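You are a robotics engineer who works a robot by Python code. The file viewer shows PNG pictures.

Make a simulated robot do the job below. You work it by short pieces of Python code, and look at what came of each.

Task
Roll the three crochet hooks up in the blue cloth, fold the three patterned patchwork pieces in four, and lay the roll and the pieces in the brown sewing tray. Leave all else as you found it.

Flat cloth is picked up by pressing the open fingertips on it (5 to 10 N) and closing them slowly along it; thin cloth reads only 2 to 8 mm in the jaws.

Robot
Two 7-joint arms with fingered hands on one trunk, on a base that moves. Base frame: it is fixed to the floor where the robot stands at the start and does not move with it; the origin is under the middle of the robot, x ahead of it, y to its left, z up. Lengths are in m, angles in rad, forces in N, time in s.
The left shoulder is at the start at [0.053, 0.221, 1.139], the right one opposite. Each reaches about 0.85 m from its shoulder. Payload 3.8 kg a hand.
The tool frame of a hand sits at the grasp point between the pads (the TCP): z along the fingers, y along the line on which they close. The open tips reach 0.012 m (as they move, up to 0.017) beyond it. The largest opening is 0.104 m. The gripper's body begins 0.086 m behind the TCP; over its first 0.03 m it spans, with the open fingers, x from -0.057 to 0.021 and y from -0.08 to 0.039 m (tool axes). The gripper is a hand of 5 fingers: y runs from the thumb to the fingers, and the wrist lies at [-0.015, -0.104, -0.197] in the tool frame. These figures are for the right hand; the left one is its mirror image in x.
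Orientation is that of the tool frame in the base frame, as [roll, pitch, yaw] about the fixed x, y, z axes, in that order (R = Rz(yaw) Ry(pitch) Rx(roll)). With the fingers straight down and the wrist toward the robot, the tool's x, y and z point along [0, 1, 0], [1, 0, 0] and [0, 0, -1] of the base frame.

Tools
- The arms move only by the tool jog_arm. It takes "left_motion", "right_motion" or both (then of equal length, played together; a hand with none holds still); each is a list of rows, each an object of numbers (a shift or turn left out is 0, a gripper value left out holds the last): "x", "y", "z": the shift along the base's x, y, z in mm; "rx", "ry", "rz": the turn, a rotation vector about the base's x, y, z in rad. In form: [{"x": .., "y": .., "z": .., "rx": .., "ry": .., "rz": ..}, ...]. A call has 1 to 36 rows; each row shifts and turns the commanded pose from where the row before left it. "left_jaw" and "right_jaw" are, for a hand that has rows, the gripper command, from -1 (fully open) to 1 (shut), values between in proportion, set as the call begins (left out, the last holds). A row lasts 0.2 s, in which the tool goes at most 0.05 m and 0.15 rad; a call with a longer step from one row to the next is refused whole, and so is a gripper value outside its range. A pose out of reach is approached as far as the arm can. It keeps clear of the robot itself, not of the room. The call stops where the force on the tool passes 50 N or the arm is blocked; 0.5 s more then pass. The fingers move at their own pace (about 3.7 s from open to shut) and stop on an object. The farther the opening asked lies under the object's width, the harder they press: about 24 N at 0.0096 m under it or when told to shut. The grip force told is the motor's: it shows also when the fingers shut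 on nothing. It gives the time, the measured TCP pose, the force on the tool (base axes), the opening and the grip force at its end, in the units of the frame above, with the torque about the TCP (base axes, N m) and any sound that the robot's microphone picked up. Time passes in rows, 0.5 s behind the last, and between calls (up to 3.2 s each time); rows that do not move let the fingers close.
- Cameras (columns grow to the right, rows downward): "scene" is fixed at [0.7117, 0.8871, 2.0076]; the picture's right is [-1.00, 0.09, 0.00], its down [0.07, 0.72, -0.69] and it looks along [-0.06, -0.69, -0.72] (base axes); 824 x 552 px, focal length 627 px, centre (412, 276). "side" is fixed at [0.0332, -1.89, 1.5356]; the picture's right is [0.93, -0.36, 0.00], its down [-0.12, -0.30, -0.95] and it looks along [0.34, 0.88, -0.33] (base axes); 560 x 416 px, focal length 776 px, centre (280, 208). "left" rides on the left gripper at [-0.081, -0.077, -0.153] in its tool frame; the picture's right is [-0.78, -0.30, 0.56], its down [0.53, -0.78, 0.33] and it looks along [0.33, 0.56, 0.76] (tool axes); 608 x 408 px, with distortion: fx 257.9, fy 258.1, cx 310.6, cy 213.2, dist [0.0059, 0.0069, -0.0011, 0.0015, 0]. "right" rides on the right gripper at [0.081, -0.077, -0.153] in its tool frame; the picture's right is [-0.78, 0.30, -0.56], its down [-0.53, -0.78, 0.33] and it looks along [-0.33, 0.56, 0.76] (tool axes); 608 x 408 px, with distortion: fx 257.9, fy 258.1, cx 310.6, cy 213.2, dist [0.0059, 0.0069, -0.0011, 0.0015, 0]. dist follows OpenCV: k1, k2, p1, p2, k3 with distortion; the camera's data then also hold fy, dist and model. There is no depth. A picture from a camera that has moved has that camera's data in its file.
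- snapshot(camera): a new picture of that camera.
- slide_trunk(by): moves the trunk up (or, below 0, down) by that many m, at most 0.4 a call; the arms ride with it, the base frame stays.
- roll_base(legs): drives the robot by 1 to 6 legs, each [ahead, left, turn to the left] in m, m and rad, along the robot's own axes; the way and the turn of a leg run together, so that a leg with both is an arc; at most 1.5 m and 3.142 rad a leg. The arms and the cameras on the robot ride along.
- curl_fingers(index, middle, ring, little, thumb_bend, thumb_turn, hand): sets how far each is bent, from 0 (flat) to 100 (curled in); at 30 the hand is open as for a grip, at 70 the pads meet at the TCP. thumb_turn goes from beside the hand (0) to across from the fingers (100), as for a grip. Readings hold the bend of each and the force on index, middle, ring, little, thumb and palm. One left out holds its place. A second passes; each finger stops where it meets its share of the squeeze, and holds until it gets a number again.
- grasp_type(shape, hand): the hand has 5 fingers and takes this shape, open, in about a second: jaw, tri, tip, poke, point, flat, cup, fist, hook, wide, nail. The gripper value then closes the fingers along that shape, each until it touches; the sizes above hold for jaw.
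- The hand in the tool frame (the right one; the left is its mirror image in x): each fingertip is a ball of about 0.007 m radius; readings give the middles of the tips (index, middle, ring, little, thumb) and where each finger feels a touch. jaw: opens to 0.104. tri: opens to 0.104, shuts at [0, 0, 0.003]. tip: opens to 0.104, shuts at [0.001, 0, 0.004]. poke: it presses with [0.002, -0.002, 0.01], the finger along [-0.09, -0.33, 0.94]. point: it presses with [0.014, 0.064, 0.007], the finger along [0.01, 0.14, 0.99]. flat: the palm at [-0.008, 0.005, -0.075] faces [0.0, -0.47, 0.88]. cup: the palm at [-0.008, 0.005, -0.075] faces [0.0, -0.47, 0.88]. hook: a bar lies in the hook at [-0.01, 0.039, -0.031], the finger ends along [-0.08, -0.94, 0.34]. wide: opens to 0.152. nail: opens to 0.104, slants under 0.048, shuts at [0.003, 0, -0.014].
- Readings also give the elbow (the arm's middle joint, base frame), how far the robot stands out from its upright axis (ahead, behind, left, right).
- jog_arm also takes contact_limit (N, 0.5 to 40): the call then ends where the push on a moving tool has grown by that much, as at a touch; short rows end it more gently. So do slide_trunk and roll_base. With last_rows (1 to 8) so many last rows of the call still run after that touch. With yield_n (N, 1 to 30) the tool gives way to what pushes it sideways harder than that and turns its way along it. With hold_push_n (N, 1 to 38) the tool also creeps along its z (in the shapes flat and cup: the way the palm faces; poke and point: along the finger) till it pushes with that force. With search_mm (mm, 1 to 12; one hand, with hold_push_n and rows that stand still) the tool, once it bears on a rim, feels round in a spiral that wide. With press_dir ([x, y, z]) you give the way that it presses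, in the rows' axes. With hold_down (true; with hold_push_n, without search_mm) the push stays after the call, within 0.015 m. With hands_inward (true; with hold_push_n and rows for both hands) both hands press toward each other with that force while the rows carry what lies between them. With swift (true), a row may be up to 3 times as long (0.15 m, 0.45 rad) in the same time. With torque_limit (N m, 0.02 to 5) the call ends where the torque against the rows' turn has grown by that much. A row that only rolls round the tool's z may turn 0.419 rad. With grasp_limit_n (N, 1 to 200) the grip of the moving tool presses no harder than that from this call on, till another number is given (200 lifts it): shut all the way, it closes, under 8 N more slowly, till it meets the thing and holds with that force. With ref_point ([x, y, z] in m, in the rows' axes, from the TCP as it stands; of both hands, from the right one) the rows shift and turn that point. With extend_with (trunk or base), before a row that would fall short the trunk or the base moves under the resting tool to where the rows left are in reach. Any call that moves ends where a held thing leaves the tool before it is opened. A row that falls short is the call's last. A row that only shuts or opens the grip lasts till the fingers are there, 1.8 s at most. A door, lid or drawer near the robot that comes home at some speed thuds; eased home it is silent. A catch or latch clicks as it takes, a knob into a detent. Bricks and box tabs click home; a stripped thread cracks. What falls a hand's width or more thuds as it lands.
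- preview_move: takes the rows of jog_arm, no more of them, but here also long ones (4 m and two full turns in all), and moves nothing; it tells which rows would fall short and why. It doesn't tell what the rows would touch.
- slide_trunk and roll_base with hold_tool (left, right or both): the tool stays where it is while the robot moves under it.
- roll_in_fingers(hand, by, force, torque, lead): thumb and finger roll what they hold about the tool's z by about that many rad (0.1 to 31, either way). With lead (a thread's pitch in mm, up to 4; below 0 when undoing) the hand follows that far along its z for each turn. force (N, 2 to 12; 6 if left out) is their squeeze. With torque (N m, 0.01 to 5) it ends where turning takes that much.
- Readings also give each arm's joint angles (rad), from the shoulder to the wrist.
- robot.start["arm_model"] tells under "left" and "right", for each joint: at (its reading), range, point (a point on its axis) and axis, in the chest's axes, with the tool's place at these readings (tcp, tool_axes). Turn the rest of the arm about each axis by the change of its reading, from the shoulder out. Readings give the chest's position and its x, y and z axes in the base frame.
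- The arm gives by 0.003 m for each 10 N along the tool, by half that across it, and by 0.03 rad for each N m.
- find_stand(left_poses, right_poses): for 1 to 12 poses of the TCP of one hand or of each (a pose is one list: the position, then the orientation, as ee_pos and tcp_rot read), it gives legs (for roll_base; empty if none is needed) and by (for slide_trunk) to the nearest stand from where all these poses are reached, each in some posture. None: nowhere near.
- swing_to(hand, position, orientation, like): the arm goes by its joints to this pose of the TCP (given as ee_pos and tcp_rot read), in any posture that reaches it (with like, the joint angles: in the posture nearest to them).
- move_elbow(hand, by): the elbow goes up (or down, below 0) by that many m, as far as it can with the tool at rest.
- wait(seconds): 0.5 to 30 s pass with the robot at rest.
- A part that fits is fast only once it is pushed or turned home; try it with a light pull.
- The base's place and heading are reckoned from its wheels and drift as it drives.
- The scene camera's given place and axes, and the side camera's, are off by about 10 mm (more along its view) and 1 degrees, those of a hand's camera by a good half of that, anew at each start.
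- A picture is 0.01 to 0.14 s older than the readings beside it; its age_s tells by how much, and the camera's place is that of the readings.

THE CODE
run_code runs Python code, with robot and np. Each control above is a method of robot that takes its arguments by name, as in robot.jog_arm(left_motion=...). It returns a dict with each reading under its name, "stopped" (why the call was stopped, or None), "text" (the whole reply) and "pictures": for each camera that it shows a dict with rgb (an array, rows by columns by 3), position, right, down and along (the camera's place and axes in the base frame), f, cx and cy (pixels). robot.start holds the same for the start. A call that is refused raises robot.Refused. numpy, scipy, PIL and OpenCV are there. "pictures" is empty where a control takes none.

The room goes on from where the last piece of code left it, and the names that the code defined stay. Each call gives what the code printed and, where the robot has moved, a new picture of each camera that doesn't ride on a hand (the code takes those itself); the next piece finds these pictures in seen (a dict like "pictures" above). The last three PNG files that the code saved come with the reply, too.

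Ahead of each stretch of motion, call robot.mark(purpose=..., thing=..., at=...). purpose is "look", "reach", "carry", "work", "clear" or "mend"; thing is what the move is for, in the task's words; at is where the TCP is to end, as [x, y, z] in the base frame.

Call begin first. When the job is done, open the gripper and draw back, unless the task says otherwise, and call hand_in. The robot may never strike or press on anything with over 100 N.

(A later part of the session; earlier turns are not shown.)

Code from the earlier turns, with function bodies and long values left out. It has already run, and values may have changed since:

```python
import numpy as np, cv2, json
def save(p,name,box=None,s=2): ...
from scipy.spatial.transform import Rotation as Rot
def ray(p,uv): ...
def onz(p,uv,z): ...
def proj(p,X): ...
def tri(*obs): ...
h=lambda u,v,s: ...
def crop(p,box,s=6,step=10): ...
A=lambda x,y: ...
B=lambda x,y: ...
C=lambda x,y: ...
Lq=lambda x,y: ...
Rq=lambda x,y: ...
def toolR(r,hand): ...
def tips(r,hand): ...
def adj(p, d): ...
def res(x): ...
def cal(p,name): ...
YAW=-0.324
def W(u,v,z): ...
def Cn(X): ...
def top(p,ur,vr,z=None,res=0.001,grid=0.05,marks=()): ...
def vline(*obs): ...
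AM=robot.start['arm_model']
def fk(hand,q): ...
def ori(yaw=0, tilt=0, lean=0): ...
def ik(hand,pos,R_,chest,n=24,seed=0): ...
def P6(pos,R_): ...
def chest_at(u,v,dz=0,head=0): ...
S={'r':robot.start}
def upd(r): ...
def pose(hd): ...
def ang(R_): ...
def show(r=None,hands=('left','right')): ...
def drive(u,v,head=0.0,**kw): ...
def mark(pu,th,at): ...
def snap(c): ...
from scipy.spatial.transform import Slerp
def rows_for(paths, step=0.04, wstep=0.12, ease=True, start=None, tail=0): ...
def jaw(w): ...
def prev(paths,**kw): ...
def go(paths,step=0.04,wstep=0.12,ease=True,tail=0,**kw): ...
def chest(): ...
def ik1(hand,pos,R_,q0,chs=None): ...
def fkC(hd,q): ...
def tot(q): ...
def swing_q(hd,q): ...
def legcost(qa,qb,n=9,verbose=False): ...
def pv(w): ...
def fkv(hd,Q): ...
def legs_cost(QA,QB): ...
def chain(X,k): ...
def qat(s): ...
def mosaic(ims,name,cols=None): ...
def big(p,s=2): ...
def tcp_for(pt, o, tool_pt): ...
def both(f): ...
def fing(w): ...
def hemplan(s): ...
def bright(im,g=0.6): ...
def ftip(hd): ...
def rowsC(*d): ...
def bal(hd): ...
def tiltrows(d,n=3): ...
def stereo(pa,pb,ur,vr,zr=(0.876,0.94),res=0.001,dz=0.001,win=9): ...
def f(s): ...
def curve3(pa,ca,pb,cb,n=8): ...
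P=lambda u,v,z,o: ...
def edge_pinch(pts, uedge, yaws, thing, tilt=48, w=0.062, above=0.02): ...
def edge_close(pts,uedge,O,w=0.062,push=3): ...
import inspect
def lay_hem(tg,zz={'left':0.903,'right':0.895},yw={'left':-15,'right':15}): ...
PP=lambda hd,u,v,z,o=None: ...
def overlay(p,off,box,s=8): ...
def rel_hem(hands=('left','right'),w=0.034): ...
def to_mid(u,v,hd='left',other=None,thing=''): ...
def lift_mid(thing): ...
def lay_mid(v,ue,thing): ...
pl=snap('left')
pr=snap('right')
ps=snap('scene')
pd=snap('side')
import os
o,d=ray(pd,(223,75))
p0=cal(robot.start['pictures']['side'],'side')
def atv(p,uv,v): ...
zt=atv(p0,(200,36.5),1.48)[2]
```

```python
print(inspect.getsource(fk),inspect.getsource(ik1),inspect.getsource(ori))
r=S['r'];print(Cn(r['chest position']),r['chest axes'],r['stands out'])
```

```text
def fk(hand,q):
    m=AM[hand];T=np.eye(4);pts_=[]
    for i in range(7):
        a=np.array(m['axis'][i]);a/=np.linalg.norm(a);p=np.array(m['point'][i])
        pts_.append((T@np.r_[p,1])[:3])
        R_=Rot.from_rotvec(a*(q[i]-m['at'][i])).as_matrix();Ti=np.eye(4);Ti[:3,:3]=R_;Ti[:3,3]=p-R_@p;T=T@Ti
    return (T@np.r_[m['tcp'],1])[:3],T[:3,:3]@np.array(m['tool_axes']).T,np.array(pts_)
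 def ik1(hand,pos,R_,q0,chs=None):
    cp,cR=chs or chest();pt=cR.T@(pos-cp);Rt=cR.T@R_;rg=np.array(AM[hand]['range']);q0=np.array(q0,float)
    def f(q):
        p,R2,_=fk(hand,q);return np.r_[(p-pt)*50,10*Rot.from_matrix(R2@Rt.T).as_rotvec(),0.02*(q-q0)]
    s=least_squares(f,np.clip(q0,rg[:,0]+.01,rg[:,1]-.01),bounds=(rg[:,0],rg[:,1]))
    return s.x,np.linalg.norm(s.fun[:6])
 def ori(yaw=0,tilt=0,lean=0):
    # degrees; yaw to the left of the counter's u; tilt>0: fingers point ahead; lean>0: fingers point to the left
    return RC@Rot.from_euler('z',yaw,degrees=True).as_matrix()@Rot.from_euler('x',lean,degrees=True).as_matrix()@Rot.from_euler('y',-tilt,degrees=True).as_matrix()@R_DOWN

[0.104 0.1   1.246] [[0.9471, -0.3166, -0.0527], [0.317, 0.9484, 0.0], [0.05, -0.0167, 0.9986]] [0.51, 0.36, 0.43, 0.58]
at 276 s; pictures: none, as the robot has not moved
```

```python
def chs_at(u,v,head,dz=0):
    r=S['r'];x,y,hh=r['robot x, y, heading'];cp=np.array(r['chest position']);cR=np.array(r['chest axes']).T
    Rz=Rot.from_euler('z',YAW+np.radians(head)-hh).as_matrix()
    return W(u,v,dz)+Rz@(cp-[x,y,0]),Rz@cR
def ikstep(hd,pos,R_,q,chs):
    cp,cR=chs;pt=cR.T@(pos-cp);Rt=cR.T@R_;rg=np.array(AM[hd]['range']);q=np.array(q,float)
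    for it in range(6):
        p,R2,pp=fk(hd,q);e=np.r_[pt-p,Rot.from_matrix(Rt@R2.T).as_rotvec()]
        if np.linalg.norm(e)<1e-4: break
        J=np.zeros((6,7))
        for i in range(7):
            qq=q.copy();qq[i]+=1e-5;p3,R3,_=fk(hd,qq);J[:,i]=np.r_[p3-p,Rot.from_matrix(R3@R2.T).as_rotvec()]/1e-5
        q=np.clip(q+J.T@np.linalg.solve(J@J.T+1e-5*np.eye(6),e),rg[:,0],rg[:,1])
    p,R2,pp=fk(hd,q)
    return q,np.linalg.norm(pt-p),Cn(cp+cR@pp[3])
def simpath(hd,q,chs,wps,n=8,verbose=True):
    cp,cR=chs;p,R_,_=fk(hd,q);p=cp+cR@p;R_=cR@R_;mx=-9
    for nm,x,o in wps:
        sl=Slerp([0,1],Rot.from_matrix([R_,ori(*o)]));P1=W(*x);ev=[]
        for t in np.linspace(0,1,n+1)[1:]:
            q,e,el=ikstep(hd,p+(P1-p)*t,sl(t).as_matrix(),q,chs);ev.append(el[1])
        p,R_=P1,ori(*o)
        if verbose: print('  %s %-8s err %.3f elb %s maxv %.2f q %s'%(hd[0],nm,e,el.round(2),max(ev),q.round(2)))
    return q
simpath('left',[0.22,0.88,-1.13,2.09,-1.16,-0.83,1.81],chs_at(0.12,0.1,0),[('back',(0.503,0.186,0.93),(-13,42,0)),('apex',(0.595,0.186,1.015),(-14,15,0)),('end',(0.6975,0.195,0.903),(-15,-15,0)),('sweep',(0.7456,0.188,0.909),(-15,-15,0)),('mid',(0.659,0.094,0.896),(-90,0,0)),('top',(0.69,0.094,1.015),(-5,15,0)),('lay',(0.5465,0.094,0.90),(0,48,0))]);
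qL=S['r']['left_joint angles'];qR=S['r']['right_joint angles']
for b in ((0.12,0.66,15),(0.12,0.64,20)):
    print(b);c=chs_at(*b)
    simpath('left',qL,c,[('press',(0.66,1.0,0.897),(0,10,0)),('drag',(0.66,0.81,0.897),(0,10,0)),('hover',(0.53,1.01,0.96),(5,48,0)),('pinch',(0.54,1.01,0.893),(5,48,0)),('back',(0.48,1.01,0.96),(5,40,0)),('apex',(0.56,1.01,1.015),(0,15,0)),('end',(0.665,1.01,0.903),(-10,-15,0)),('sweep',(0.71,1.01,0.909),(-10,-15,0)),('mid',(0.625,0.91,0.896),(-90,0,0)),('top',(0.69,0.88,1.015),(-5,15,0)),('lay',(0.5465,0.88,0.90),(0,48,0))])
    simpath('right',qR,c,[('hover',(0.53,0.81,0.96),(25,48,0)),('pinch',(0.54,0.81,0.889),(25,48,0)),('back',(0.48,0.81,0.96),(25,40,0)),('apex',(0.56,0.81,1.01),(22,15,0)),('end',(0.665,0.81,0.895),(20,-15,0)),('sweep',(0.71,0.81,0.90),(20,-15,0))])
```

```text
l back     err 0.000 elb [0.18 0.55 1.06] maxv 0.55 q [ 0.19  0.98 -1.11  2.35 -0.89 -1.    1.55]
  l apex     err 0.000 elb [0.3  0.52 1.09] maxv 0.55 q [ 0.78  0.81 -0.91  2.23  0.41 -1.29  0.9 ]
  l end      err 0.000 elb [0.38 0.41 1.1 ] maxv 0.51 q [ 1.04  0.39 -1.    1.27  0.8  -1.33  0.43]
  l sweep    err 0.000 elb [0.41 0.37 1.13] maxv 0.41 q [ 1.15  0.23 -1.    0.93  0.83 -1.26  0.3 ]
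  l mid      err 0.000 elb [0.39 0.37 1.09] maxv 0.39 q [ 1.02  0.24 -0.95  1.06  1.39 -1.27 -1.04]
  l top      err 0.000 elb [0.37 0.38 1.07] maxv 0.42 q [ 0.9   0.28 -0.93  1.73  0.16 -1.4   0.88]
  l lay      err 0.000 elb [0.25 0.43 0.99] maxv 0.43 q [ 0.42  0.46 -1.37  1.92 -1.04 -1.35  1.58]
(0.12, 0.66, 15)
  l press    err 0.000 elb [0.21 1.12 1.13] maxv 1.12 q [ 1.01  0.81 -1.21  1.53  0.72 -0.72  0.62]
  l drag     err 0.000 elb [0.27 1.04 1.09] maxv 1.11 q [ 0.98  0.46 -1.26  1.61  0.35 -1.04  0.97]
  l hover    err 0.000 elb [0.05 1.16 1.15] maxv 1.16 q [ 0.33  1.3  -0.97  2.15 -0.94 -0.73  2.05]
  l pinch    err 0.000 elb [0.07 1.14 1.11] maxv 1.15 q [ 0.3   1.14 -1.02  1.94 -1.15 -0.71  2.17]
  l back     err 0.000 elb [0.03 1.17 1.21] maxv 1.17 q [ 0.3   1.51 -0.98  2.32 -0.77 -0.75  2.01]
  l apex     err 0.000 elb [0.11 1.16 1.17] maxv 1.17 q [ 0.85  1.23 -0.92  2.1   0.77 -0.85  0.72]
  l end      err 0.000 elb [0.29 1.06 1.14] maxv 1.16 q [ 1.17  0.51 -1.11  1.03  1.13 -1.17 -0.01]
  l sweep    err 0.000 elb [0.34 1.   1.16] maxv 1.06 q [ 1.29  0.28 -1.1   0.59  1.16 -1.13 -0.2 ]
  l mid      err 0.000 elb [0.31 1.02 1.12] maxv 1.03 q [ 1.12  0.35 -0.98  0.83  1.61 -1.48 -1.52]
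  l top      err 0.000 elb [0.26 1.07 1.1 ] maxv 1.08 q [ 0.99  0.56 -0.94  1.67  0.59 -1.05  0.57]
  l lay      err 0.000 elb [0.04 1.04 1.  ] maxv 1.09 q [-0.06  0.67 -0.64  2.02 -1.07 -0.5   1.55]
  r hover    err 0.000 elb [0.31 0.38 0.98] maxv 0.38 q [ 0.34  0.45 -1.18  2.07 -0.94 -1.12  1.33]
  r pinch    err 0.000 elb [0.31 0.38 0.98] maxv 0.38 q [ 0.32  0.43 -1.22  1.86 -1.09 -1.04  1.55]
  r back     err 0.000 elb [0.3  0.39 0.97] maxv 0.39 q [ 0.29  0.4  -1.21  2.18 -0.84 -1.26  1.17]
  r apex     err 0.000 elb [0.36 0.47 1.  ] maxv 0.47 q [ 0.55  0.17 -0.84  2.06 -0.13 -1.6   0.75]
  r end      err 0.000 elb [0.41 0.54 1.05] maxv 0.54 q [ 0.84 -0.03 -0.64  1.17  0.24 -1.5   0.52]
  r sweep    err 0.000 elb [0.43 0.56 1.09] maxv 0.56 q [ 0.98 -0.08 -0.61  0.9   0.28 -1.39  0.44]
(0.12, 0.64, 20)
  l press    err 0.000 elb [0.21 1.09 1.13] maxv 1.10 q [ 1.09  0.7  -1.28  1.4   0.82 -0.67  0.5 ]
  l drag     err 0.000 elb [0.26 1.02 1.09] maxv 1.08 q [ 1.03  0.4  -1.31  1.53  0.41 -0.97  0.91]
  l hover    err 0.000 elb [0.02 1.12 1.12] maxv 1.12 q [ 0.32  1.19 -0.87  2.07 -0.93 -0.57  1.97]
  l pinch    err 0.000 elb [0.04 1.1  1.08] maxv 1.12 q [ 0.28  1.02 -0.9   1.85 -1.21 -0.53  2.15]
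  l back     err 0.000 elb [0.   1.13 1.18] maxv 1.13 q [ 0.28  1.4  -0.88  2.24 -0.71 -0.6   1.9 ]
  l apex     err 0.000 elb [0.1  1.14 1.17] maxv 1.14 q [ 1.01  1.13 -1.06  1.99  0.84 -0.82  0.62]
  l end      err 0.000 elb [0.29 1.02 1.16] maxv 1.13 q [ 1.27  0.36 -1.22  0.81  1.24 -1.12 -0.14]
  l sweep    err 0.015 elb [0.34 0.94 1.19] maxv 1.01 q [ 1.38  0.04 -1.2   0.22  1.32 -1.07 -0.41]
  l mid      err 0.000 elb [0.32 0.97 1.15] maxv 0.98 q [ 1.24  0.16 -1.04  0.52  1.64 -1.51 -1.69]
  l top      err 0.000 elb [0.25 1.05 1.12] maxv 1.06 q [ 1.09  0.51 -1.05  1.57  0.68 -0.97  0.54]
  l lay      err 0.000 elb [0.02 1.01 1.  ] maxv 1.07 q [ 0.01  0.63 -0.65  1.97 -1.   -0.39  1.48]
  r hover    err 0.000 elb [0.34 0.38 0.98] maxv 0.38 q [ 0.35  0.45 -1.17  2.06 -0.95 -1.19  1.35]
  r pinch    err 0.000 elb [0.33 0.38 0.98] maxv 0.38 q [ 0.33  0.43 -1.21  1.85 -1.08 -1.11  1.56]
  r back     err 0.000 elb [0.32 0.39 0.97] maxv 0.39 q [ 0.29  0.39 -1.2   2.17 -0.87 -1.33  1.19]
  r apex     err 0.000 elb [0.37 0.47 1.  ] maxv 0.47 q [ 0.54  0.18 -0.81  2.07 -0.17 -1.63  0.78]
  r end      err 0.000 elb [0.42 0.53 1.05] maxv 0.53 q [ 0.81  0.01 -0.59  1.21  0.21 -1.52  0.55]
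  r sweep    err 0.000 elb [0.44 0.55 1.08] maxv 0.55 q [ 0.95 -0.02 -0.56  0.97  0.24 -1.42  0.48]
at 276 s; pictures: none, as the robot has not moved
```

```python
for b in ((0.13,0.60,10),(0.13,0.60,3),(0.13,0.63,5)):
    print(b);c=chs_at(*b)
    simpath('left',qL,c,[('press',(0.655,1.0,0.897),(20,20,0)),('drag',(0.655,0.81,0.897),(20,20,0)),('hover',(0.53,1.01,0.95),(15,48,0)),('pinch',(0.54,1.01,0.893),(15,48,0)),('back',(0.515,1.01,0.97),(15,38,0)),('apex',(0.56,1.01,1.02),(8,15,0)),('end',(0.675,1.01,0.903),(0,-12,0)),('sweep',(0.72,1.01,0.909),(0,-12,0)),('mid',(0.635,0.91,0.896),(-90,0,0)),('top',(0.69,0.88,1.015),(-5,15,0)),('lay',(0.5465,0.88,0.90),(0,48,0))])
    simpath('right',qR,c,[('hover',(0.53,0.81,0.95),(30,48,0)),('pinch',(0.54,0.81,0.889),(30,48,0)),('back',(0.515,0.81,0.97),(30,38,0)),('apex',(0.56,0.81,1.01),(30,15,0)),('end',(0.675,0.81,0.895),(28,-12,0)),('sweep',(0.72,0.81,0.90),(28,-12,0))])
```

```text
(0.13, 0.6, 10)
  l press    err 0.000 elb [0.19 1.07 1.11] maxv 1.07 q [ 0.72  1.   -1.01  1.72  0.16 -0.84  1.25]
  l drag     err 0.000 elb [0.26 1.   1.06] maxv 1.07 q [ 0.74  0.61 -1.12  1.8  -0.08 -1.27  1.33]
  l hover    err 0.000 elb [0.09 1.11 1.2 ] maxv 1.11 q [ 0.32  1.48 -1.07  2.16 -0.91 -0.98  2.21]
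  l pinch    err 0.000 elb [0.1  1.1  1.15] maxv 1.11 q [ 0.3   1.31 -1.1   1.97 -1.03 -0.96  2.26]
  l back     err 0.000 elb [0.08 1.11 1.24] maxv 1.11 q [ 0.37  1.63 -1.02  2.3  -0.58 -0.87  2.07]
  l apex     err 0.000 elb [0.1  1.11 1.22] maxv 1.11 q [ 0.55  1.51 -0.67  2.14  0.76 -0.76  0.9 ]
  l end      err 0.000 elb [0.28 1.03 1.12] maxv 1.11 q [ 1.    0.7  -0.85  1.14  1.   -1.17  0.09]
  l sweep    err 0.000 elb [0.33 0.99 1.14] maxv 1.02 q [ 1.14  0.52 -0.87  0.8   0.99 -1.14 -0.04]
  l mid      err 0.000 elb [0.32 0.98 1.12] maxv 1.00 q [ 1.05  0.5  -0.8   0.85  1.55 -1.57 -1.6 ]
  l top      err 0.000 elb [0.25 1.03 1.09] maxv 1.04 q [ 0.79  0.75 -0.68  1.77  0.67 -1.05  0.44]
  l lay      err 0.000 elb [0.   0.92 0.99] maxv 1.05 q [-0.4   0.44 -0.11  2.07 -0.78 -0.13  1.12]
  r hover    err 0.000 elb [0.31 0.36 0.97] maxv 0.36 q [ 0.4   0.24 -1.24  1.87 -0.93 -0.98  1.3 ]
  r pinch    err 0.000 elb [0.3  0.37 0.97] maxv 0.37 q [ 0.38  0.23 -1.26  1.68 -1.08 -0.9   1.51]
  r back     err 0.000 elb [0.31 0.38 0.98] maxv 0.38 q [ 0.43  0.19 -1.2   1.98 -0.64 -1.14  1.04]
  r apex     err 0.000 elb [0.36 0.44 1.01] maxv 0.44 q [ 0.65 -0.   -0.94  1.86 -0.06 -1.48  0.68]
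  r end      err 0.000 elb [0.41 0.52 1.1 ] maxv 0.52 q [ 1.   -0.26 -0.74  0.8   0.28 -1.28  0.41]
  r sweep    err 0.008 elb [0.42 0.55 1.16] maxv 0.56 q [ 1.21 -0.36 -0.68  0.38  0.35 -1.1   0.31]
(0.13, 0.6, 3)
  l press    err 0.000 elb [0.21 1.09 1.14] maxv 1.09 q [ 0.61  1.2  -0.97  1.83  0.13 -0.84  1.41]
  l drag     err 0.000 elb [0.28 1.01 1.07] maxv 1.08 q [ 0.68  0.76 -1.07  1.91 -0.07 -1.31  1.41]
  l hover    err 0.000 elb [0.14 1.12 1.24] maxv 1.12 q [ 0.25  1.64 -1.12  2.22 -0.92 -1.14  2.36]
  l pinch    err 0.000 elb [0.15 1.11 1.18] maxv 1.12 q [ 0.23  1.45 -1.15  2.03 -1.02 -1.12  2.37]
  l back     err 0.000 elb [0.13 1.11 1.29] maxv 1.12 q [ 0.29  1.82 -1.08  2.36 -0.67 -0.99  2.3 ]
  l apex     err 0.000 elb [0.15 1.08 1.38] maxv 1.11 q [ 0.05  2.09 -0.45  2.23  0.4  -0.44  1.71]
  l end      err 0.082 elb [0.36 1.   1.33] maxv 1.08 q [-1.02  2.57 -0.12  1.35  0.43  0.31  2.34]
  l sweep    err 0.028 elb [0.38 0.99 1.31] maxv 1.00 q [-1.15  2.57  0.29  1.04 -0.45  0.5   2.94]
  l mid      err 0.066 elb [0.37 1.   1.31] maxv 1.02 q [-1.15  2.52  0.46  1.09 -0.03  1.05  1.14]
  l top      err 0.000 elb [0.31 1.02 1.38] maxv 1.03 q [-0.73  2.41  0.32  1.89  0.48 -0.36  1.87]
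  l lay      err 0.096 elb [0.33 1.04 1.29] maxv 1.09 q [-1.15  2.31  0.17  2.16 -0.76 -1.59  2.6 ]
  r hover    err 0.000 elb [0.28 0.37 0.97] maxv 0.37 q [ 0.41  0.16 -1.28  1.8  -0.91 -0.9   1.27]
  r pinch    err 0.000 elb [0.27 0.37 0.97] maxv 0.37 q [ 0.39  0.15 -1.29  1.61 -1.08 -0.81  1.49]
  r back     err 0.000 elb [0.29 0.38 0.98] maxv 0.38 q [ 0.44  0.11 -1.24  1.92 -0.61 -1.07  1.  ]
  r apex     err 0.000 elb [0.34 0.44 1.02] maxv 0.44 q [ 0.68 -0.1  -1.    1.77 -0.04 -1.42  0.65]
  r end      err 0.043 elb [0.4  0.53 1.14] maxv 0.53 q [ 1.13 -0.4  -0.78  0.47  0.34 -1.13  0.35]
  r sweep    err 1.102 elb [-0.09  0.5   1.17] maxv 0.53 q [-1.15 -0.4  -2.57  0.03 -2.86 -2.01  3.  ]
(0.13, 0.63, 5)
  l press    err 0.000 elb [0.21 1.11 1.12] maxv 1.11 q [ 0.63  1.09 -0.97  1.84  0.1  -0.92  1.36]
  l drag     err 0.000 elb [0.28 1.02 1.05] maxv 1.10 q [ 0.7   0.63 -1.1   1.86 -0.11 -1.35  1.38]
  l hover    err 0.000 elb [0.13 1.14 1.21] maxv 1.14 q [ 0.28  1.53 -1.11  2.25 -0.9  -1.14  2.21]
  l pinch    err 0.000 elb [0.14 1.13 1.16] maxv 1.14 q [ 0.26  1.36 -1.15  2.05 -1.   -1.12  2.25]
  l back     err 0.000 elb [0.12 1.15 1.26] maxv 1.15 q [ 0.33  1.7  -1.06  2.39 -0.6  -1.02  2.12]
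  l apex     err 0.000 elb [0.12 1.14 1.27] maxv 1.14 q [ 0.36  1.7  -0.56  2.26  0.64 -0.72  1.19]
  l end      err 0.000 elb [0.29 1.06 1.1 ] maxv 1.15 q [ 0.83  0.78 -0.69  1.32  0.91 -1.23  0.19]
  l sweep    err 0.000 elb [0.33 1.03 1.11] maxv 1.06 q [ 0.98  0.63 -0.72  1.05  0.89 -1.22  0.09]
  l mid      err 0.000 elb [0.32 1.02 1.1 ] maxv 1.04 q [ 0.91  0.62 -0.7   1.08  1.53 -1.54 -1.47]
  l top      err 0.000 elb [0.26 1.06 1.08] maxv 1.07 q [ 0.67  0.77 -0.56  1.88  0.58 -1.12  0.5 ]
  l lay      err 0.000 elb [0.01 0.94 0.99] maxv 1.08 q [-0.5   0.34 -0.07  2.13 -0.96 -0.16  1.21]
  r hover    err 0.000 elb [0.28 0.37 0.97] maxv 0.37 q [ 0.38  0.28 -1.24  1.91 -0.91 -0.91  1.28]
  r pinch    err 0.000 elb [0.27 0.37 0.97] maxv 0.37 q [ 0.36  0.26 -1.26  1.72 -1.08 -0.82  1.49]
  r back     err 0.000 elb [0.29 0.38 0.98] maxv 0.38 q [ 0.43  0.24 -1.21  2.03 -0.59 -1.08  1.01]
  r apex     err 0.000 elb [0.36 0.44 1.02] maxv 0.44 q [ 0.67  0.03 -0.98  1.89  0.01 -1.45  0.67]
  r end      err 0.000 elb [0.4  0.53 1.1 ] maxv 0.53 q [ 1.01 -0.26 -0.81  0.82  0.35 -1.27  0.38]
  r sweep    err 0.047 elb [0.42 0.57 1.19] maxv 0.57 q [ 1.32 -0.4  -0.72  0.15  0.48 -0.99  0.2 ]
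at 276 s; pictures: none, as the robot has not moved
```

```python
def lower(hd,q,chs,dz):
    cp,cR=chs;q=np.array(q,float);p0_,R0,pp=fk(hd,q);z00=(cp+cR@pp[3])[2]
    for it in range(300):
        p,R2,pp=fk(hd,q);J=np.zeros((6,7));g=np.zeros(7)
        if (z00-(cp+cR@pp[3])[2])>=dz: break
        for i in range(7):
            qq=q.copy();qq[i]+=1e-5;p3,R3,p4=fk(hd,qq);J[:,i]=np.r_[p3-p,Rot.from_matrix(R3@R2.T).as_rotvec()]/1e-5;g[i]=(cR@(p4[3]-pp[3]))[2]/1e-5
        n=np.linalg.svd(J)[2][-1];n=-n*np.sign(n@g);q,_,el=ikstep(hd,cp+cR@p0_,cR@R0,q+0.02*n,chs)
    print('lowered',el.round(2),q.round(2));return q
for b in ((0.135,0.63,12),):
  for dz in (0.06,0.10):
    print(b,dz);c=chs_at(*b)
    q=simpath('left',qL,c,[('over',(0.63,0.97,0.96),(10,25,0)),('press',(0.655,1.0,0.897),(10,20,0)),('drag',(0.655,0.81,0.897),(10,20,0))])
    q=lower('left',q,c,dz*0.7)
    simpath('left',q,c,[('hover',(0.53,1.01,0.95),(8,48,0)),('pinch',(0.54,1.01,0.893),(8,48,0)),('back',(0.515,1.01,0.97),(8,38,0)),('apex',(0.56,1.01,1.02),(4,18,0)),('end',(0.675,1.01,0.903),(0,-12,0)),('sweep',(0.72,1.01,0.909),(0,-12,0)),('mid',(0.635,0.91,0.896),(-90,0,0)),('top',(0.69,0.88,1.015),(-5,15,0)),('lay',(0.5465,0.88,0.90),(0,48,0))])
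  simpath('right',qR,c,[('hover',(0.53,0.81,0.95),(25,48,0)),('pinch',(0.54,0.81,0.889),(25,48,0)),('back',(0.515,0.81,0.97),(25,38,0)),('apex',(0.56,0.81,1.01),(25,18,0)),('end',(0.675,0.81,0.895),(25,-12,0)),('sweep',(0.72,0.81,0.90),(25,-12,0))])
```

```text
(0.135, 0.63, 12) 0.06
  l over     err 0.000 elb [0.17 1.12 1.13] maxv 1.12 q [ 0.74  1.09 -1.01  2.    0.15 -0.85  1.21]
  l press    err 0.000 elb [0.19 1.1  1.12] maxv 1.12 q [ 0.76  0.99 -1.07  1.73  0.23 -0.71  1.11]
  l drag     err 0.000 elb [0.25 1.03 1.06] maxv 1.10 q [ 0.76  0.59 -1.15  1.81 -0.04 -1.13  1.22]
lowered [0.23 0.99 1.01] [ 0.53  0.47 -0.88  1.81 -0.12 -1.12  0.99]
  l hover    err 0.000 elb [0.04 1.11 1.14] maxv 1.11 q [-0.38  1.22 -0.26  2.16 -1.03 -0.66  2.04]
  l pinch    err 0.000 elb [0.04 1.08 1.08] maxv 1.11 q [-0.26  1.03 -0.39  1.97 -1.25 -0.56  2.12]
  l back     err 0.000 elb [0.09 1.14 1.26] maxv 1.14 q [-0.49  1.69 -0.18  2.31 -0.67 -0.81  2.15]
  l apex     err 0.000 elb [0.17 1.09 1.4 ] maxv 1.14 q [-0.41  2.26 -0.01  2.19  0.09 -0.43  2.11]
  l end      err 0.130 elb [0.31 1.05 1.32] maxv 1.08 q [-1.08  2.57  0.1   1.31 -0.03  0.29  2.76]
  l sweep    err 0.128 elb [0.32 1.05 1.31] maxv 1.05 q [-1.15  2.57  0.45  1.   -0.62  0.52  3.  ]
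  l mid      err 0.133 elb [0.32 1.04 1.31] maxv 1.05 q [-1.15  2.57  0.62  1.03 -0.1   1.06  1.22]
  l top      err 0.031 elb [0.29 1.04 1.38] maxv 1.05 q [-0.87  2.57  0.5   1.78  0.53 -0.35  1.91]
  l lay      err 0.120 elb [0.32 1.05 1.31] maxv 1.09 q [-1.15  2.57  0.26  2.13 -0.6  -1.62  2.64]
(0.135, 0.63, 12) 0.1
  l over     err 0.000 elb [0.17 1.12 1.13] maxv 1.12 q [ 0.74  1.09 -1.01  2.    0.15 -0.85  1.21]
  l press    err 0.000 elb [0.19 1.1  1.12] maxv 1.12 q [ 0.76  0.99 -1.07  1.73  0.23 -0.71  1.11]
  l drag     err 0.000 elb [0.25 1.03 1.06] maxv 1.10 q [ 0.76  0.59 -1.15  1.81 -0.04 -1.13  1.22]
lowered [0.21 0.95 0.98] [ 0.38  0.33 -0.68  1.81 -0.19 -1.09  0.79]
  l hover    err 0.000 elb [-0.01  1.01  1.03] maxv 1.04 q [-0.47  0.68  0.05  2.16 -0.68 -0.26  1.3 ]
  l pinch    err 0.000 elb [-0.    0.96  1.  ] maxv 1.01 q [-0.39  0.46  0.04  1.97 -0.84 -0.07  1.27]
  l back     err 0.000 elb [0.   1.09 1.12] maxv 1.09 q [-0.58  1.07  0.12  2.31 -0.34 -0.52  1.33]
  l apex     err 0.000 elb [0.09 1.14 1.17] maxv 1.14 q [ 0.25  1.34 -0.33  2.19  0.69 -0.81  0.78]
  l end      err 0.000 elb [0.29 1.04 1.1 ] maxv 1.13 q [ 0.94  0.59 -0.75  1.19  0.86 -1.25  0.12]
  l sweep    err 0.000 elb [0.33 1.   1.12] maxv 1.04 q [ 1.09  0.43 -0.77  0.87  0.85 -1.2   0.01]
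  l mid      err 0.000 elb [0.32 1.   1.1 ] maxv 1.02 q [ 1.01  0.42 -0.74  0.91  1.46 -1.58 -1.53]
  l top      err 0.000 elb [0.26 1.03 1.06] maxv 1.05 q [ 0.74  0.57 -0.61  1.78  0.55 -1.14  0.4 ]
  l lay      err 0.000 elb [0.   0.93 0.98] maxv 1.05 q [-0.38  0.35 -0.19  2.08 -0.66 -0.15  0.89]
  r hover    err 0.000 elb [0.31 0.38 0.97] maxv 0.38 q [ 0.35  0.31 -1.24  1.95 -0.99 -1.1   1.33]
  r pinch    err 0.000 elb [0.31 0.38 0.97] maxv 0.38 q [ 0.34  0.3  -1.26  1.77 -1.1  -1.03  1.52]
  r back     err 0.000 elb [0.31 0.39 0.97] maxv 0.39 q [ 0.37  0.25 -1.18  2.07 -0.72 -1.24  1.08]
  r apex     err 0.000 elb [0.36 0.45 1.  ] maxv 0.45 q [ 0.56  0.08 -0.93  2.   -0.19 -1.52  0.74]
  r end      err 0.000 elb [0.41 0.52 1.07] maxv 0.52 q [ 0.88 -0.13 -0.69  1.06  0.23 -1.39  0.46]
  r sweep    err 0.000 elb [0.43 0.54 1.11] maxv 0.54 q [ 1.04 -0.2  -0.65  0.76  0.27 -1.27  0.38]
at 276 s; pictures: none, as the robot has not moved
```

```python
for b,fw in (((0.08,0.61,16),0.075),((0.10,0.60,18),0.06)):
    print(b);c=chs_at(*b);c2=chs_at(b[0]+fw,b[1],b[2])
    q=simpath('left',qL,c,[('over',(0.63,0.97,0.96),(10,25,0)),('press',(0.655,1.0,0.897),(10,20,0)),('drag',(0.655,0.81,0.897),(10,20,0)),('hover',(0.53,1.01,0.95),(10,48,0)),('pinch',(0.54,1.01,0.893),(10,48,0)),('back',(0.515,1.01,0.97),(10,38,0)),('apex',(0.56,1.01,1.02),(6,18,0))])
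    simpath('left',q,c2,[('end',(0.675,1.01,0.903),(0,-12,0)),('sweep',(0.72,1.01,0.909),(0,-12,0)),('mid',(0.635,0.91,0.896),(-90,0,0)),('top',(0.69,0.88,1.015),(-5,15,0)),('lay',(0.5465,0.85,0.90),(0,48,0))])
    q=simpath('right',qR,c,[('hover',(0.53,0.79,0.95),(25,48,0)),('pinch',(0.54,0.79,0.889),(25,48,0)),('back',(0.515,0.79,0.97),(25,38,0)),('apex',(0.56,0.79,1.01),(25,18,0))])
    simpath('right',q,c2,[('end',(0.675,0.79,0.895),(25,-12,0)),('sweep',(0.72,0.79,0.90),(25,-12,0))])
```

```text
(0.08, 0.61, 16)
  l over     err 0.000 elb [0.15 1.07 1.12] maxv 1.07 q [ 0.91  0.86 -1.08  1.7   0.27 -0.75  1.02]
  l press    err 0.000 elb [0.17 1.05 1.11] maxv 1.07 q [ 0.95  0.75 -1.15  1.39  0.39 -0.61  0.89]
  l drag     err 0.000 elb [0.22 0.98 1.07] maxv 1.05 q [ 0.89  0.43 -1.17  1.52  0.05 -0.98  1.13]
  l hover    err 0.000 elb [0.02 1.09 1.12] maxv 1.09 q [ 0.34  1.16 -0.86  1.96 -0.87 -0.63  1.97]
  l pinch    err 0.000 elb [0.04 1.07 1.08] maxv 1.09 q [ 0.32  1.02 -0.89  1.77 -1.09 -0.6   2.11]
  l back     err 0.000 elb [0.02 1.11 1.16] maxv 1.11 q [ 0.48  1.29 -0.92  2.09 -0.38 -0.63  1.66]
  l apex     err 0.000 elb [0.09 1.11 1.18] maxv 1.11 q [ 1.01  1.17 -1.07  1.91  0.74 -0.79  0.76]
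  l end      err 0.000 elb [0.29 1.05 1.15] maxv 1.11 q [ 1.18  0.68 -1.21  1.17  1.16 -1.07  0.18]
  l sweep    err 0.000 elb [0.33 1.01 1.16] maxv 1.04 q [ 1.26  0.48 -1.2   0.85  1.19 -1.06  0.04]
  l mid      err 0.000 elb [0.32 1.   1.13] maxv 1.02 q [ 1.14  0.47 -1.07  0.89  1.73 -1.48 -1.58]
  l top      err 0.000 elb [0.25 1.06 1.13] maxv 1.07 q [ 1.05  0.78 -1.04  1.78  0.72 -0.95  0.61]
  l lay      err 0.000 elb [0.06 1.04 1.04] maxv 1.08 q [-0.02  0.88 -0.76  2.1  -1.15 -0.62  1.78]
  r hover    err 0.000 elb [0.29 0.36 0.98] maxv 0.36 q [ 0.42  0.37 -1.14  1.9  -0.9  -1.06  1.36]
  r pinch    err 0.000 elb [0.29 0.36 0.98] maxv 0.36 q [ 0.4   0.35 -1.17  1.71 -1.04 -0.98  1.55]
  r back     err 0.000 elb [0.3  0.37 0.99] maxv 0.37 q [ 0.45  0.33 -1.09  2.02 -0.61 -1.2   1.12]
  r apex     err 0.000 elb [0.35 0.42 1.02] maxv 0.42 q [ 0.67  0.2  -0.87  1.92 -0.05 -1.46  0.79]
  r end      err 0.000 elb [0.45 0.48 1.05] maxv 0.48 q [ 0.83  0.02 -0.77  1.26  0.3  -1.46  0.58]
  r sweep    err 0.000 elb [0.46 0.5  1.08] maxv 0.50 q [ 0.94 -0.03 -0.73  1.04  0.34 -1.37  0.49]
(0.1, 0.6, 18)
  l over     err 0.000 elb [0.14 1.07 1.12] maxv 1.07 q [ 0.9   0.88 -1.09  1.73  0.28 -0.74  1.02]
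  l press    err 0.000 elb [0.17 1.05 1.11] maxv 1.07 q [ 0.95  0.77 -1.17  1.43  0.4  -0.59  0.89]
  l drag     err 0.000 elb [0.22 0.98 1.07] maxv 1.04 q [ 0.87  0.46 -1.19  1.58  0.05 -0.98  1.12]
  l hover    err 0.000 elb [0.02 1.08 1.12] maxv 1.08 q [ 0.32  1.18 -0.84  1.97 -0.91 -0.6   2.01]
  l pinch    err 0.000 elb [0.03 1.06 1.08] maxv 1.08 q [ 0.29  1.03 -0.87  1.78 -1.14 -0.57  2.15]
  l back     err 0.000 elb [0.02 1.1  1.16] maxv 1.10 q [ 0.46  1.32 -0.91  2.1  -0.41 -0.59  1.69]
  l apex     err 0.000 elb [0.08 1.1  1.18] maxv 1.10 q [ 1.01  1.19 -1.07  1.94  0.76 -0.77  0.73]
  l end      err 0.000 elb [0.29 1.03 1.15] maxv 1.10 q [ 1.2   0.64 -1.22  1.12  1.17 -1.07  0.13]
  l sweep    err 0.000 elb [0.33 0.99 1.16] maxv 1.03 q [ 1.28  0.43 -1.21  0.78  1.21 -1.06 -0.02]
  l mid      err 0.000 elb [0.32 0.99 1.13] maxv 1.01 q [ 1.16  0.43 -1.08  0.83  1.72 -1.51 -1.62]
  l top      err 0.000 elb [0.25 1.05 1.13] maxv 1.06 q [ 1.05  0.76 -1.05  1.76  0.74 -0.94  0.57]
  l lay      err 0.000 elb [0.04 1.01 1.03] maxv 1.07 q [-0.09  0.82 -0.66  2.08 -1.16 -0.51  1.74]
  r hover    err 0.000 elb [0.32 0.36 0.98] maxv 0.36 q [ 0.39  0.36 -1.16  1.93 -0.94 -1.12  1.36]
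  r pinch    err 0.000 elb [0.31 0.36 0.98] maxv 0.36 q [ 0.38  0.34 -1.19  1.74 -1.06 -1.05  1.55]
  r back     err 0.000 elb [0.32 0.37 0.98] maxv 0.37 q [ 0.42  0.31 -1.11  2.05 -0.67 -1.25  1.12]
  r apex     err 0.000 elb [0.37 0.42 1.01] maxv 0.42 q [ 0.62  0.17 -0.86  1.96 -0.12 -1.51  0.79]
  r end      err 0.000 elb [0.45 0.48 1.04] maxv 0.48 q [ 0.8   0.01 -0.72  1.29  0.25 -1.49  0.58]
  r sweep    err 0.000 elb [0.47 0.5  1.07] maxv 0.50 q [ 0.91 -0.03 -0.68  1.07  0.29 -1.4   0.5 ]
at 276 s; pictures: none, as the robot has not moved
```

```python
mark('reach','teal patchwork piece',(0.655,0.99,0.90))
drive(0.118,0.60,np.radians(16));show()
pl=snap('left');pr=snap('right');ps=snap('scene')
mosaic([big(pl,1.3),big(pr,1.3)],'a.png',2)
mosaic([top(pr,(0.48,0.95),(0.4,1.3),res=0.001,z=0.883),top(pl,(0.48,0.95),(0.4,1.0),res=0.001,z=0.883),top(ps,(0.48,0.95),(0.2,0.9),res=0.001,z=0.883)],'b.png',2)
```

```text
t 279.2 stopped: None base [0.115 0.593] 0.293
  left [0.4716, 0.7357, 0.989] yaw/tilt/lean [16.6 48.1 -0.1] F [ 0.3  0.  -0.2] open 0.0632 grip 0.1 ff [0.0, 0.0, 0.0, 0.0, 0.0, 0.0] elb [0.12 0.99 1.01] q [ 0.42  0.64 -1.36  2.33 -0.98 -1.49  1.39]
  right [0.6197, 0.4944, 0.9884] yaw/tilt/lean [31.2 32.1  0.3] F [ 0.2  0.5 -0.3] open 0.0602 grip 0.0 ff [0.0, 0.0, 0.0, 0.0, 0.1, 0.1] elb [0.31 0.12 1.23] q [ 0.35  1.56 -0.82  2.34 -0.28 -0.55  1.68]
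at 279 s; pictures: scene, side, a.png, b.png
```

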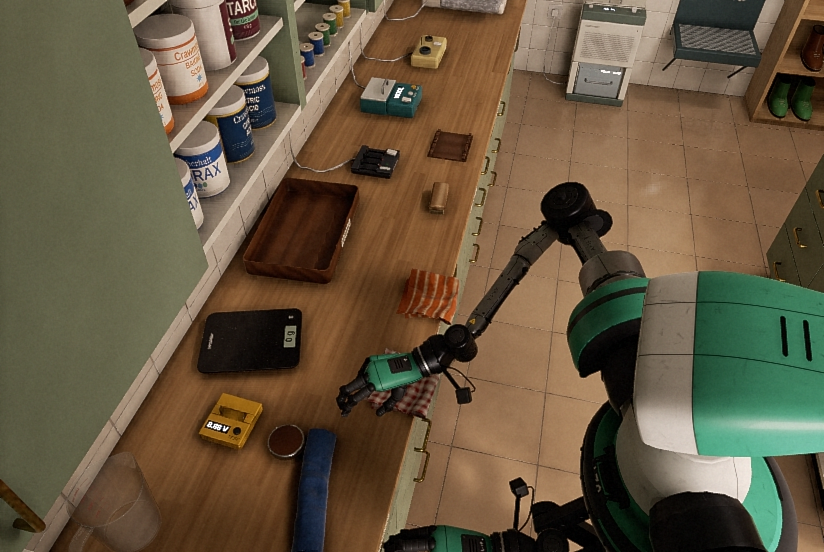

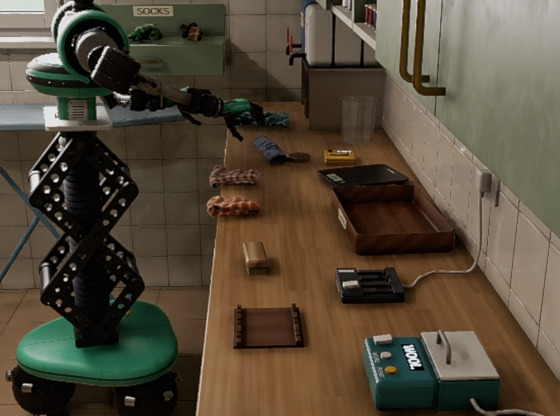

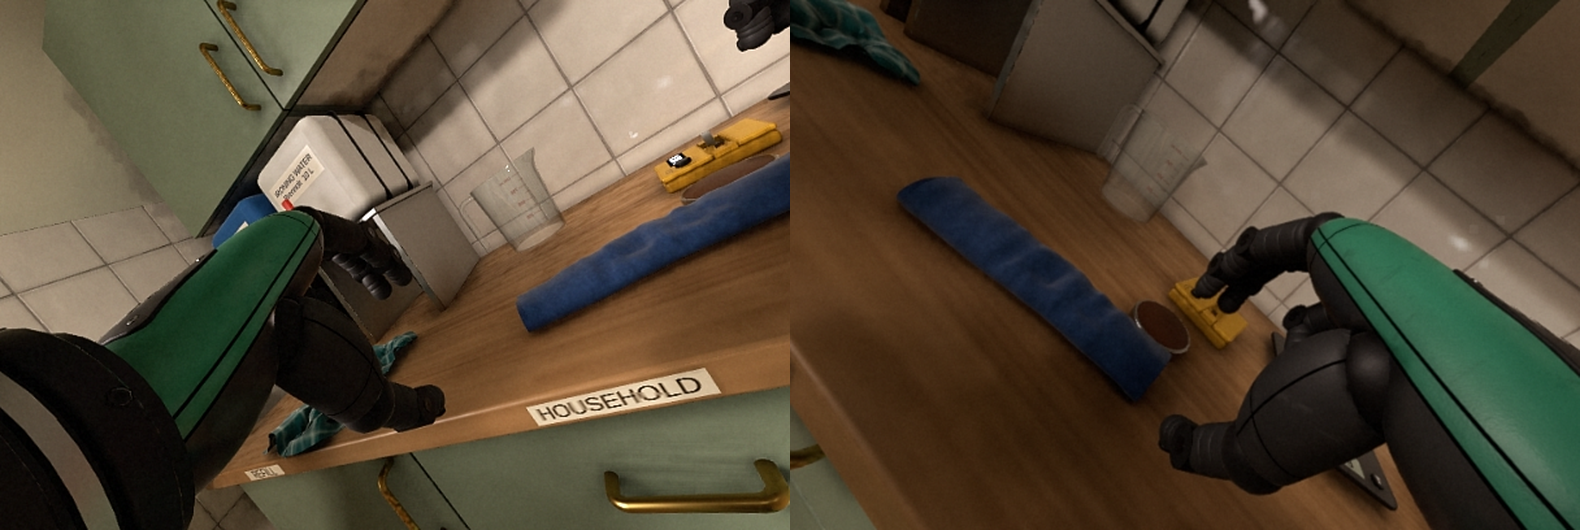

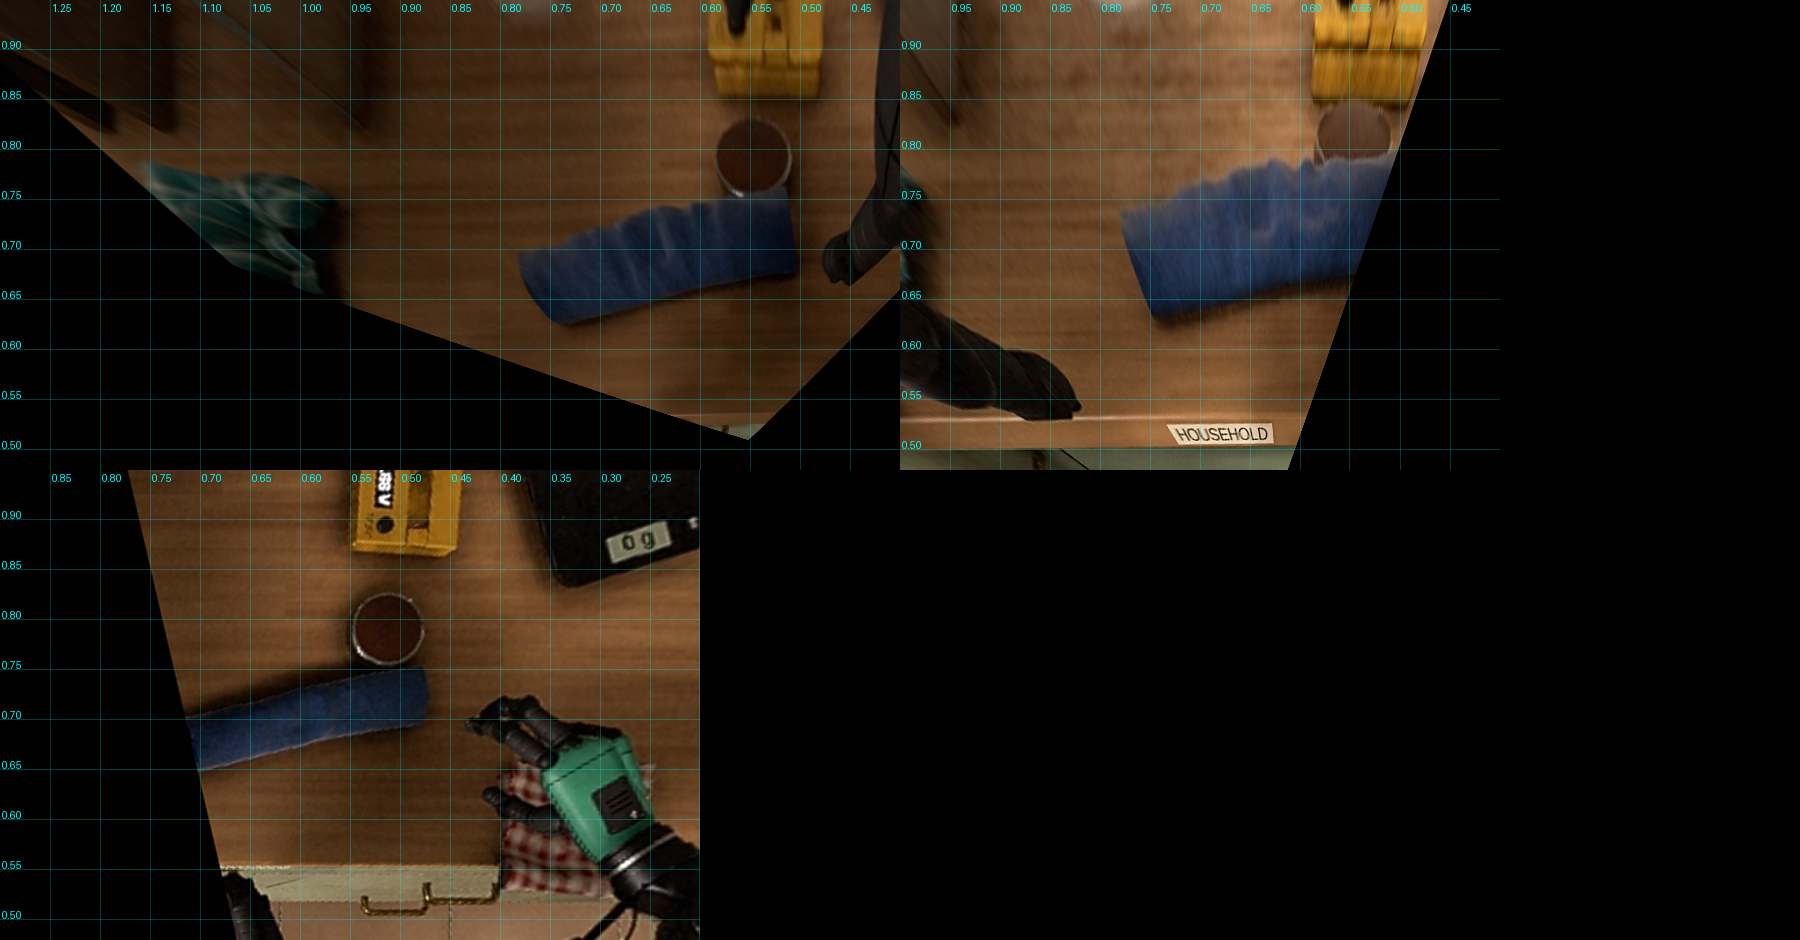

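```python
pd=snap('side')
mosaic([bright(top(pl,(0.48,0.9),(0.7,1.35),res=0.0008,z=0.883),0.7),overlay(ps,(0.019,-0.033),(325,360,415,440),6)],'a.png',2)
qL=S['r']['left_joint angles'];qR=S['r']['right_joint angles'];c=chest();c2=chs_at(0.165,0.62,16.8)
q=simpath('left',qL,c,[('over',(0.60,0.96,0.97),(15,30,0)),('press',(0.645,1.01,0.897),(10,0,0)),('drag',(0.64,0.83,0.897),(10,0,0)),('hover',(0.52,1.03,0.95),(14,48,0)),('pinch',(0.528,1.03,0.893),(14,48,0)),('back',(0.505,1.03,0.97),(14,38,0)),('apex',(0.55,1.03,1.02),(10,18,0))])
for cc in (c,c2): simpath('left',q,cc,[('end',(0.665,1.03,0.903),(4,-10,0)),('sweep',(0.71,1.03,0.909),(4,-10,0)),('mid',(0.625,0.92,0.896),(-90,0,0)),('top',(0.68,0.88,1.015),(-5,15,0)),('lay',(0.535,0.87,0.90),(0,48,0))])
q=simpath('right',qR,c,[('hover',(0.52,0.815,0.95),(28,48,0)),('pinch',(0.528,0.815,0.889),(28,48,0)),('back',(0.505,0.815,0.97),(28,38,0)),('apex',(0.55,0.815,1.01),(28,18,0))])
for cc in (c,c2): simpath('right',q,cc,[('end',(0.665,0.815,0.895),(28,-10,0)),('sweep',(0.71,0.815,0.90),(28,-10,0))])
```

```text
l over     err 0.000 elb [0.12 1.08 1.12] maxv 1.08 q [ 0.73  1.03 -1.02  1.99  0.01 -0.87  1.28]
  l press    err 0.000 elb [0.22 1.05 1.13] maxv 1.08 q [ 1.08  0.77 -1.17  1.33  0.9  -0.89  0.5 ]
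  l drag     err 0.000 elb [0.26 1.   1.11] maxv 1.05 q [ 1.06  0.54 -1.25  1.55  0.59 -1.14  0.93]
  l hover    err 0.000 elb [0.04 1.1  1.17] maxv 1.10 q [ 0.42  1.35 -1.05  2.03 -0.93 -0.77  2.17]
  l pinch    err 0.000 elb [0.05 1.08 1.13] maxv 1.09 q [ 0.39  1.2  -1.08  1.85 -1.09 -0.76  2.26]
  l back     err 0.000 elb [0.03 1.1  1.2 ] maxv 1.10 q [ 0.51  1.48 -1.03  2.17 -0.51 -0.68  1.91]
  l apex     err 0.000 elb [0.07 1.1  1.19] maxv 1.10 q [ 0.91  1.33 -0.99  2.02  0.72 -0.75  0.83]
  l end      err 0.000 elb [0.27 1.01 1.15] maxv 1.10 q [ 1.2   0.56 -1.13  0.92  1.13 -1.04  0.08]
  l sweep    err 0.000 elb [0.33 0.94 1.18] maxv 1.01 q [ 1.35  0.23 -1.09  0.31  1.2  -0.97 -0.21]
  l mid      err 0.000 elb [0.33 0.93 1.16] maxv 0.97 q [ 1.29  0.19 -0.97  0.29  1.6  -1.58 -1.86]
  l top      err 0.000 elb [0.23 1.03 1.11] maxv 1.03 q [ 1.    0.66 -0.92  1.63  0.73 -0.97  0.44]
  l lay      err 0.000 elb [-0.    0.94  0.99] maxv 1.05 q [-0.21  0.55 -0.34  2.   -0.89 -0.21  1.3 ]
  l end      err 0.000 elb [0.27 1.08 1.14] maxv 1.13 q [ 1.1   0.76 -1.14  1.32  1.06 -1.08  0.3 ]
  l sweep    err 0.000 elb [0.31 1.04 1.14] maxv 1.07 q [ 1.18  0.59 -1.14  1.05  1.08 -1.07  0.19]
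  l mid      err 0.000 elb [0.31 1.03 1.12] maxv 1.06 q [ 1.09  0.54 -1.06  1.04  1.72 -1.47 -1.52]
  l top      err 0.000 elb [0.25 1.08 1.12] maxv 1.09 q [ 0.99  0.79 -1.01  1.87  0.67 -1.    0.65]
  l lay      err 0.000 elb [0.05 1.05 1.05] maxv 1.09 q [-0.1   0.94 -0.73  2.14 -1.21 -0.62  1.84]
  r hover    err 0.000 elb [0.32 0.37 0.98] maxv 0.37 q [ 0.4   0.27 -1.21  1.88 -0.96 -1.09  1.34]
  r pinch    err 0.000 elb [0.31 0.37 0.97] maxv 0.37 q [ 0.38  0.26 -1.24  1.7  -1.08 -1.03  1.53]
  r back     err 0.000 elb [0.32 0.39 0.98] maxv 0.39 q [ 0.41  0.22 -1.16  1.99 -0.69 -1.23  1.09]
  r apex     err 0.000 elb [0.36 0.44 1.01] maxv 0.44 q [ 0.61  0.06 -0.91  1.92 -0.16 -1.49  0.75]
  r end      err 0.000 elb [0.41 0.51 1.08] maxv 0.51 q [ 0.92 -0.13 -0.69  0.98  0.24 -1.32  0.46]
  r sweep    err 0.000 elb [0.42 0.54 1.12] maxv 0.54 q [ 1.09 -0.2  -0.65  0.65  0.29 -1.18  0.37]
  r end      err 0.000 elb [0.44 0.5  1.03] maxv 0.50 q [ 0.74 -0.01 -0.73  1.35  0.21 -1.47  0.53]
  r sweep    err 0.000 elb [0.46 0.51 1.06] maxv 0.51 q [ 0.85 -0.05 -0.68  1.15  0.25 -1.39  0.46]
at 279 s; pictures: a.png
```

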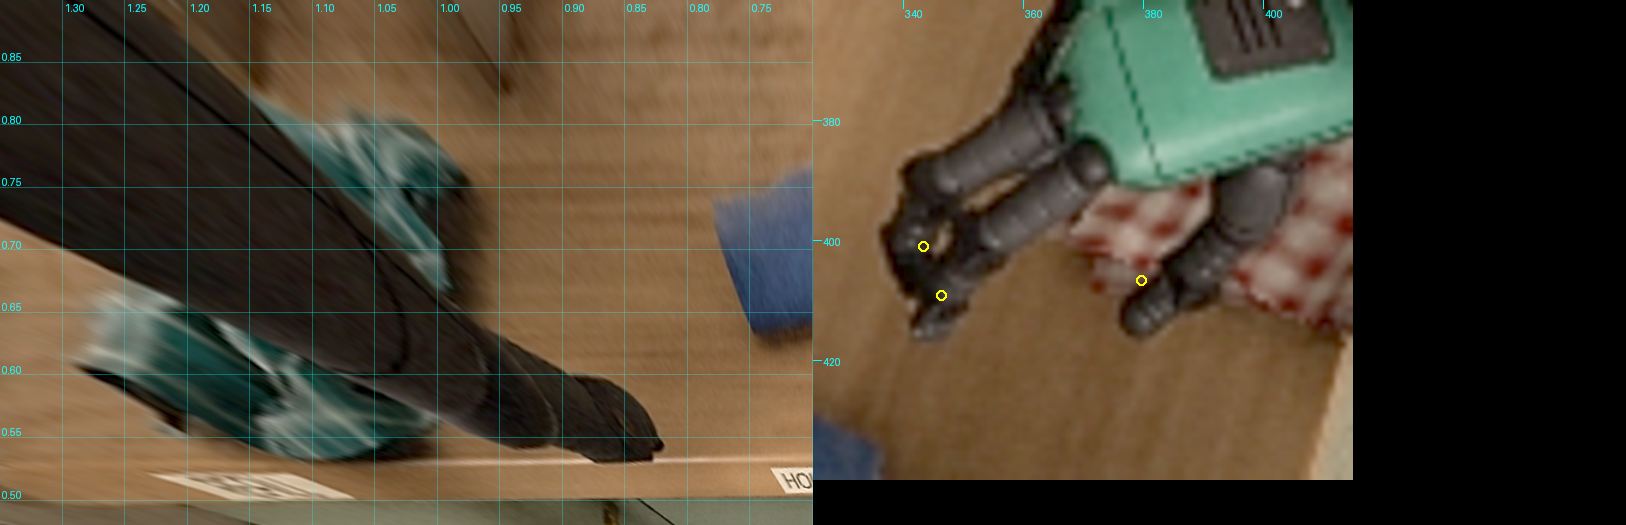

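```python
pa={'left':[((0.55,0.88,0.99),(16,32,0)),((0.625,1.0,0.972),(14,10,0)),((0.645,1.02,0.945),(10,1,0))],
    'right':[((0.605,0.54,0.992),(34,32,0)),((0.585,0.585,0.995),(37,32,0)),((0.58,0.60,0.995),(38,32,0))]}
r=prev(pa,step=0.04)
if 'every row' in r['text']:
    mark('reach','teal patchwork piece',(0.645,1.02,0.90))
    go(pa,step=0.04,left_jaw=jaw(0.09));show()
    pl=snap('left');pr=snap('right');pd=snap('side')
    mosaic([big(pl,1.3),bright(big(pr,1.3),0.7)],'a.png',2)
    mosaic([bright(top(pl,(0.48,0.9),(0.7,1.3),res=0.0008,z=0.886),0.7),bright(top(pr,(0.48,0.9),(0.7,1.3),res=0.0008,z=0.886),0.6)],'b.png',2)
```

```text
11 rows: every row is in reach
left fingertips at the last pose, as now bent (base frame): [[0.972, 0.747, 0.942], [0.975, 0.764, 0.942], [0.932, 0.787, 1.0], [0.932, 0.798, 1.007], [0.897, 0.767, 0.942]]
right fingertips at the last pose, as now bent (base frame): [[0.77, 0.404, 1.012], [0.776, 0.387, 1.012], [0.716, 0.348, 1.038], [0.716, 0.336, 1.043], [0.711, 0.373, 0.972]]
t 281.9 stopped: None base [0.115 0.593] 0.293
  left [0.6455, 1.0191, 0.9452] yaw/tilt/lean [10.   0.8  0.1] F [ 0.3 -0.1 -0.2] open 0.0907 grip 0.1 ff [0.0, 0.0, 0.0, 0.0, 0.1, 0.0] elb [0.21 1.05 1.14] q [ 1.05  0.78 -1.01  1.39  0.9  -1.01  0.44]
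  right [0.5798, 0.5992, 0.9949] yaw/tilt/lean [38.  32.2 -0.1] F [-0.1  0.5 -0.5] open 0.0602 grip 0.1 ff [0.1, 0.0, 0.0, 0.2, 0.0, 0.0] elb [0.34 0.15 1.14] q [ 0.46  1.21 -0.89  2.39 -0.06 -0.74  1.22]
at 282 s; pictures: scene, side, a.png, b.png
```

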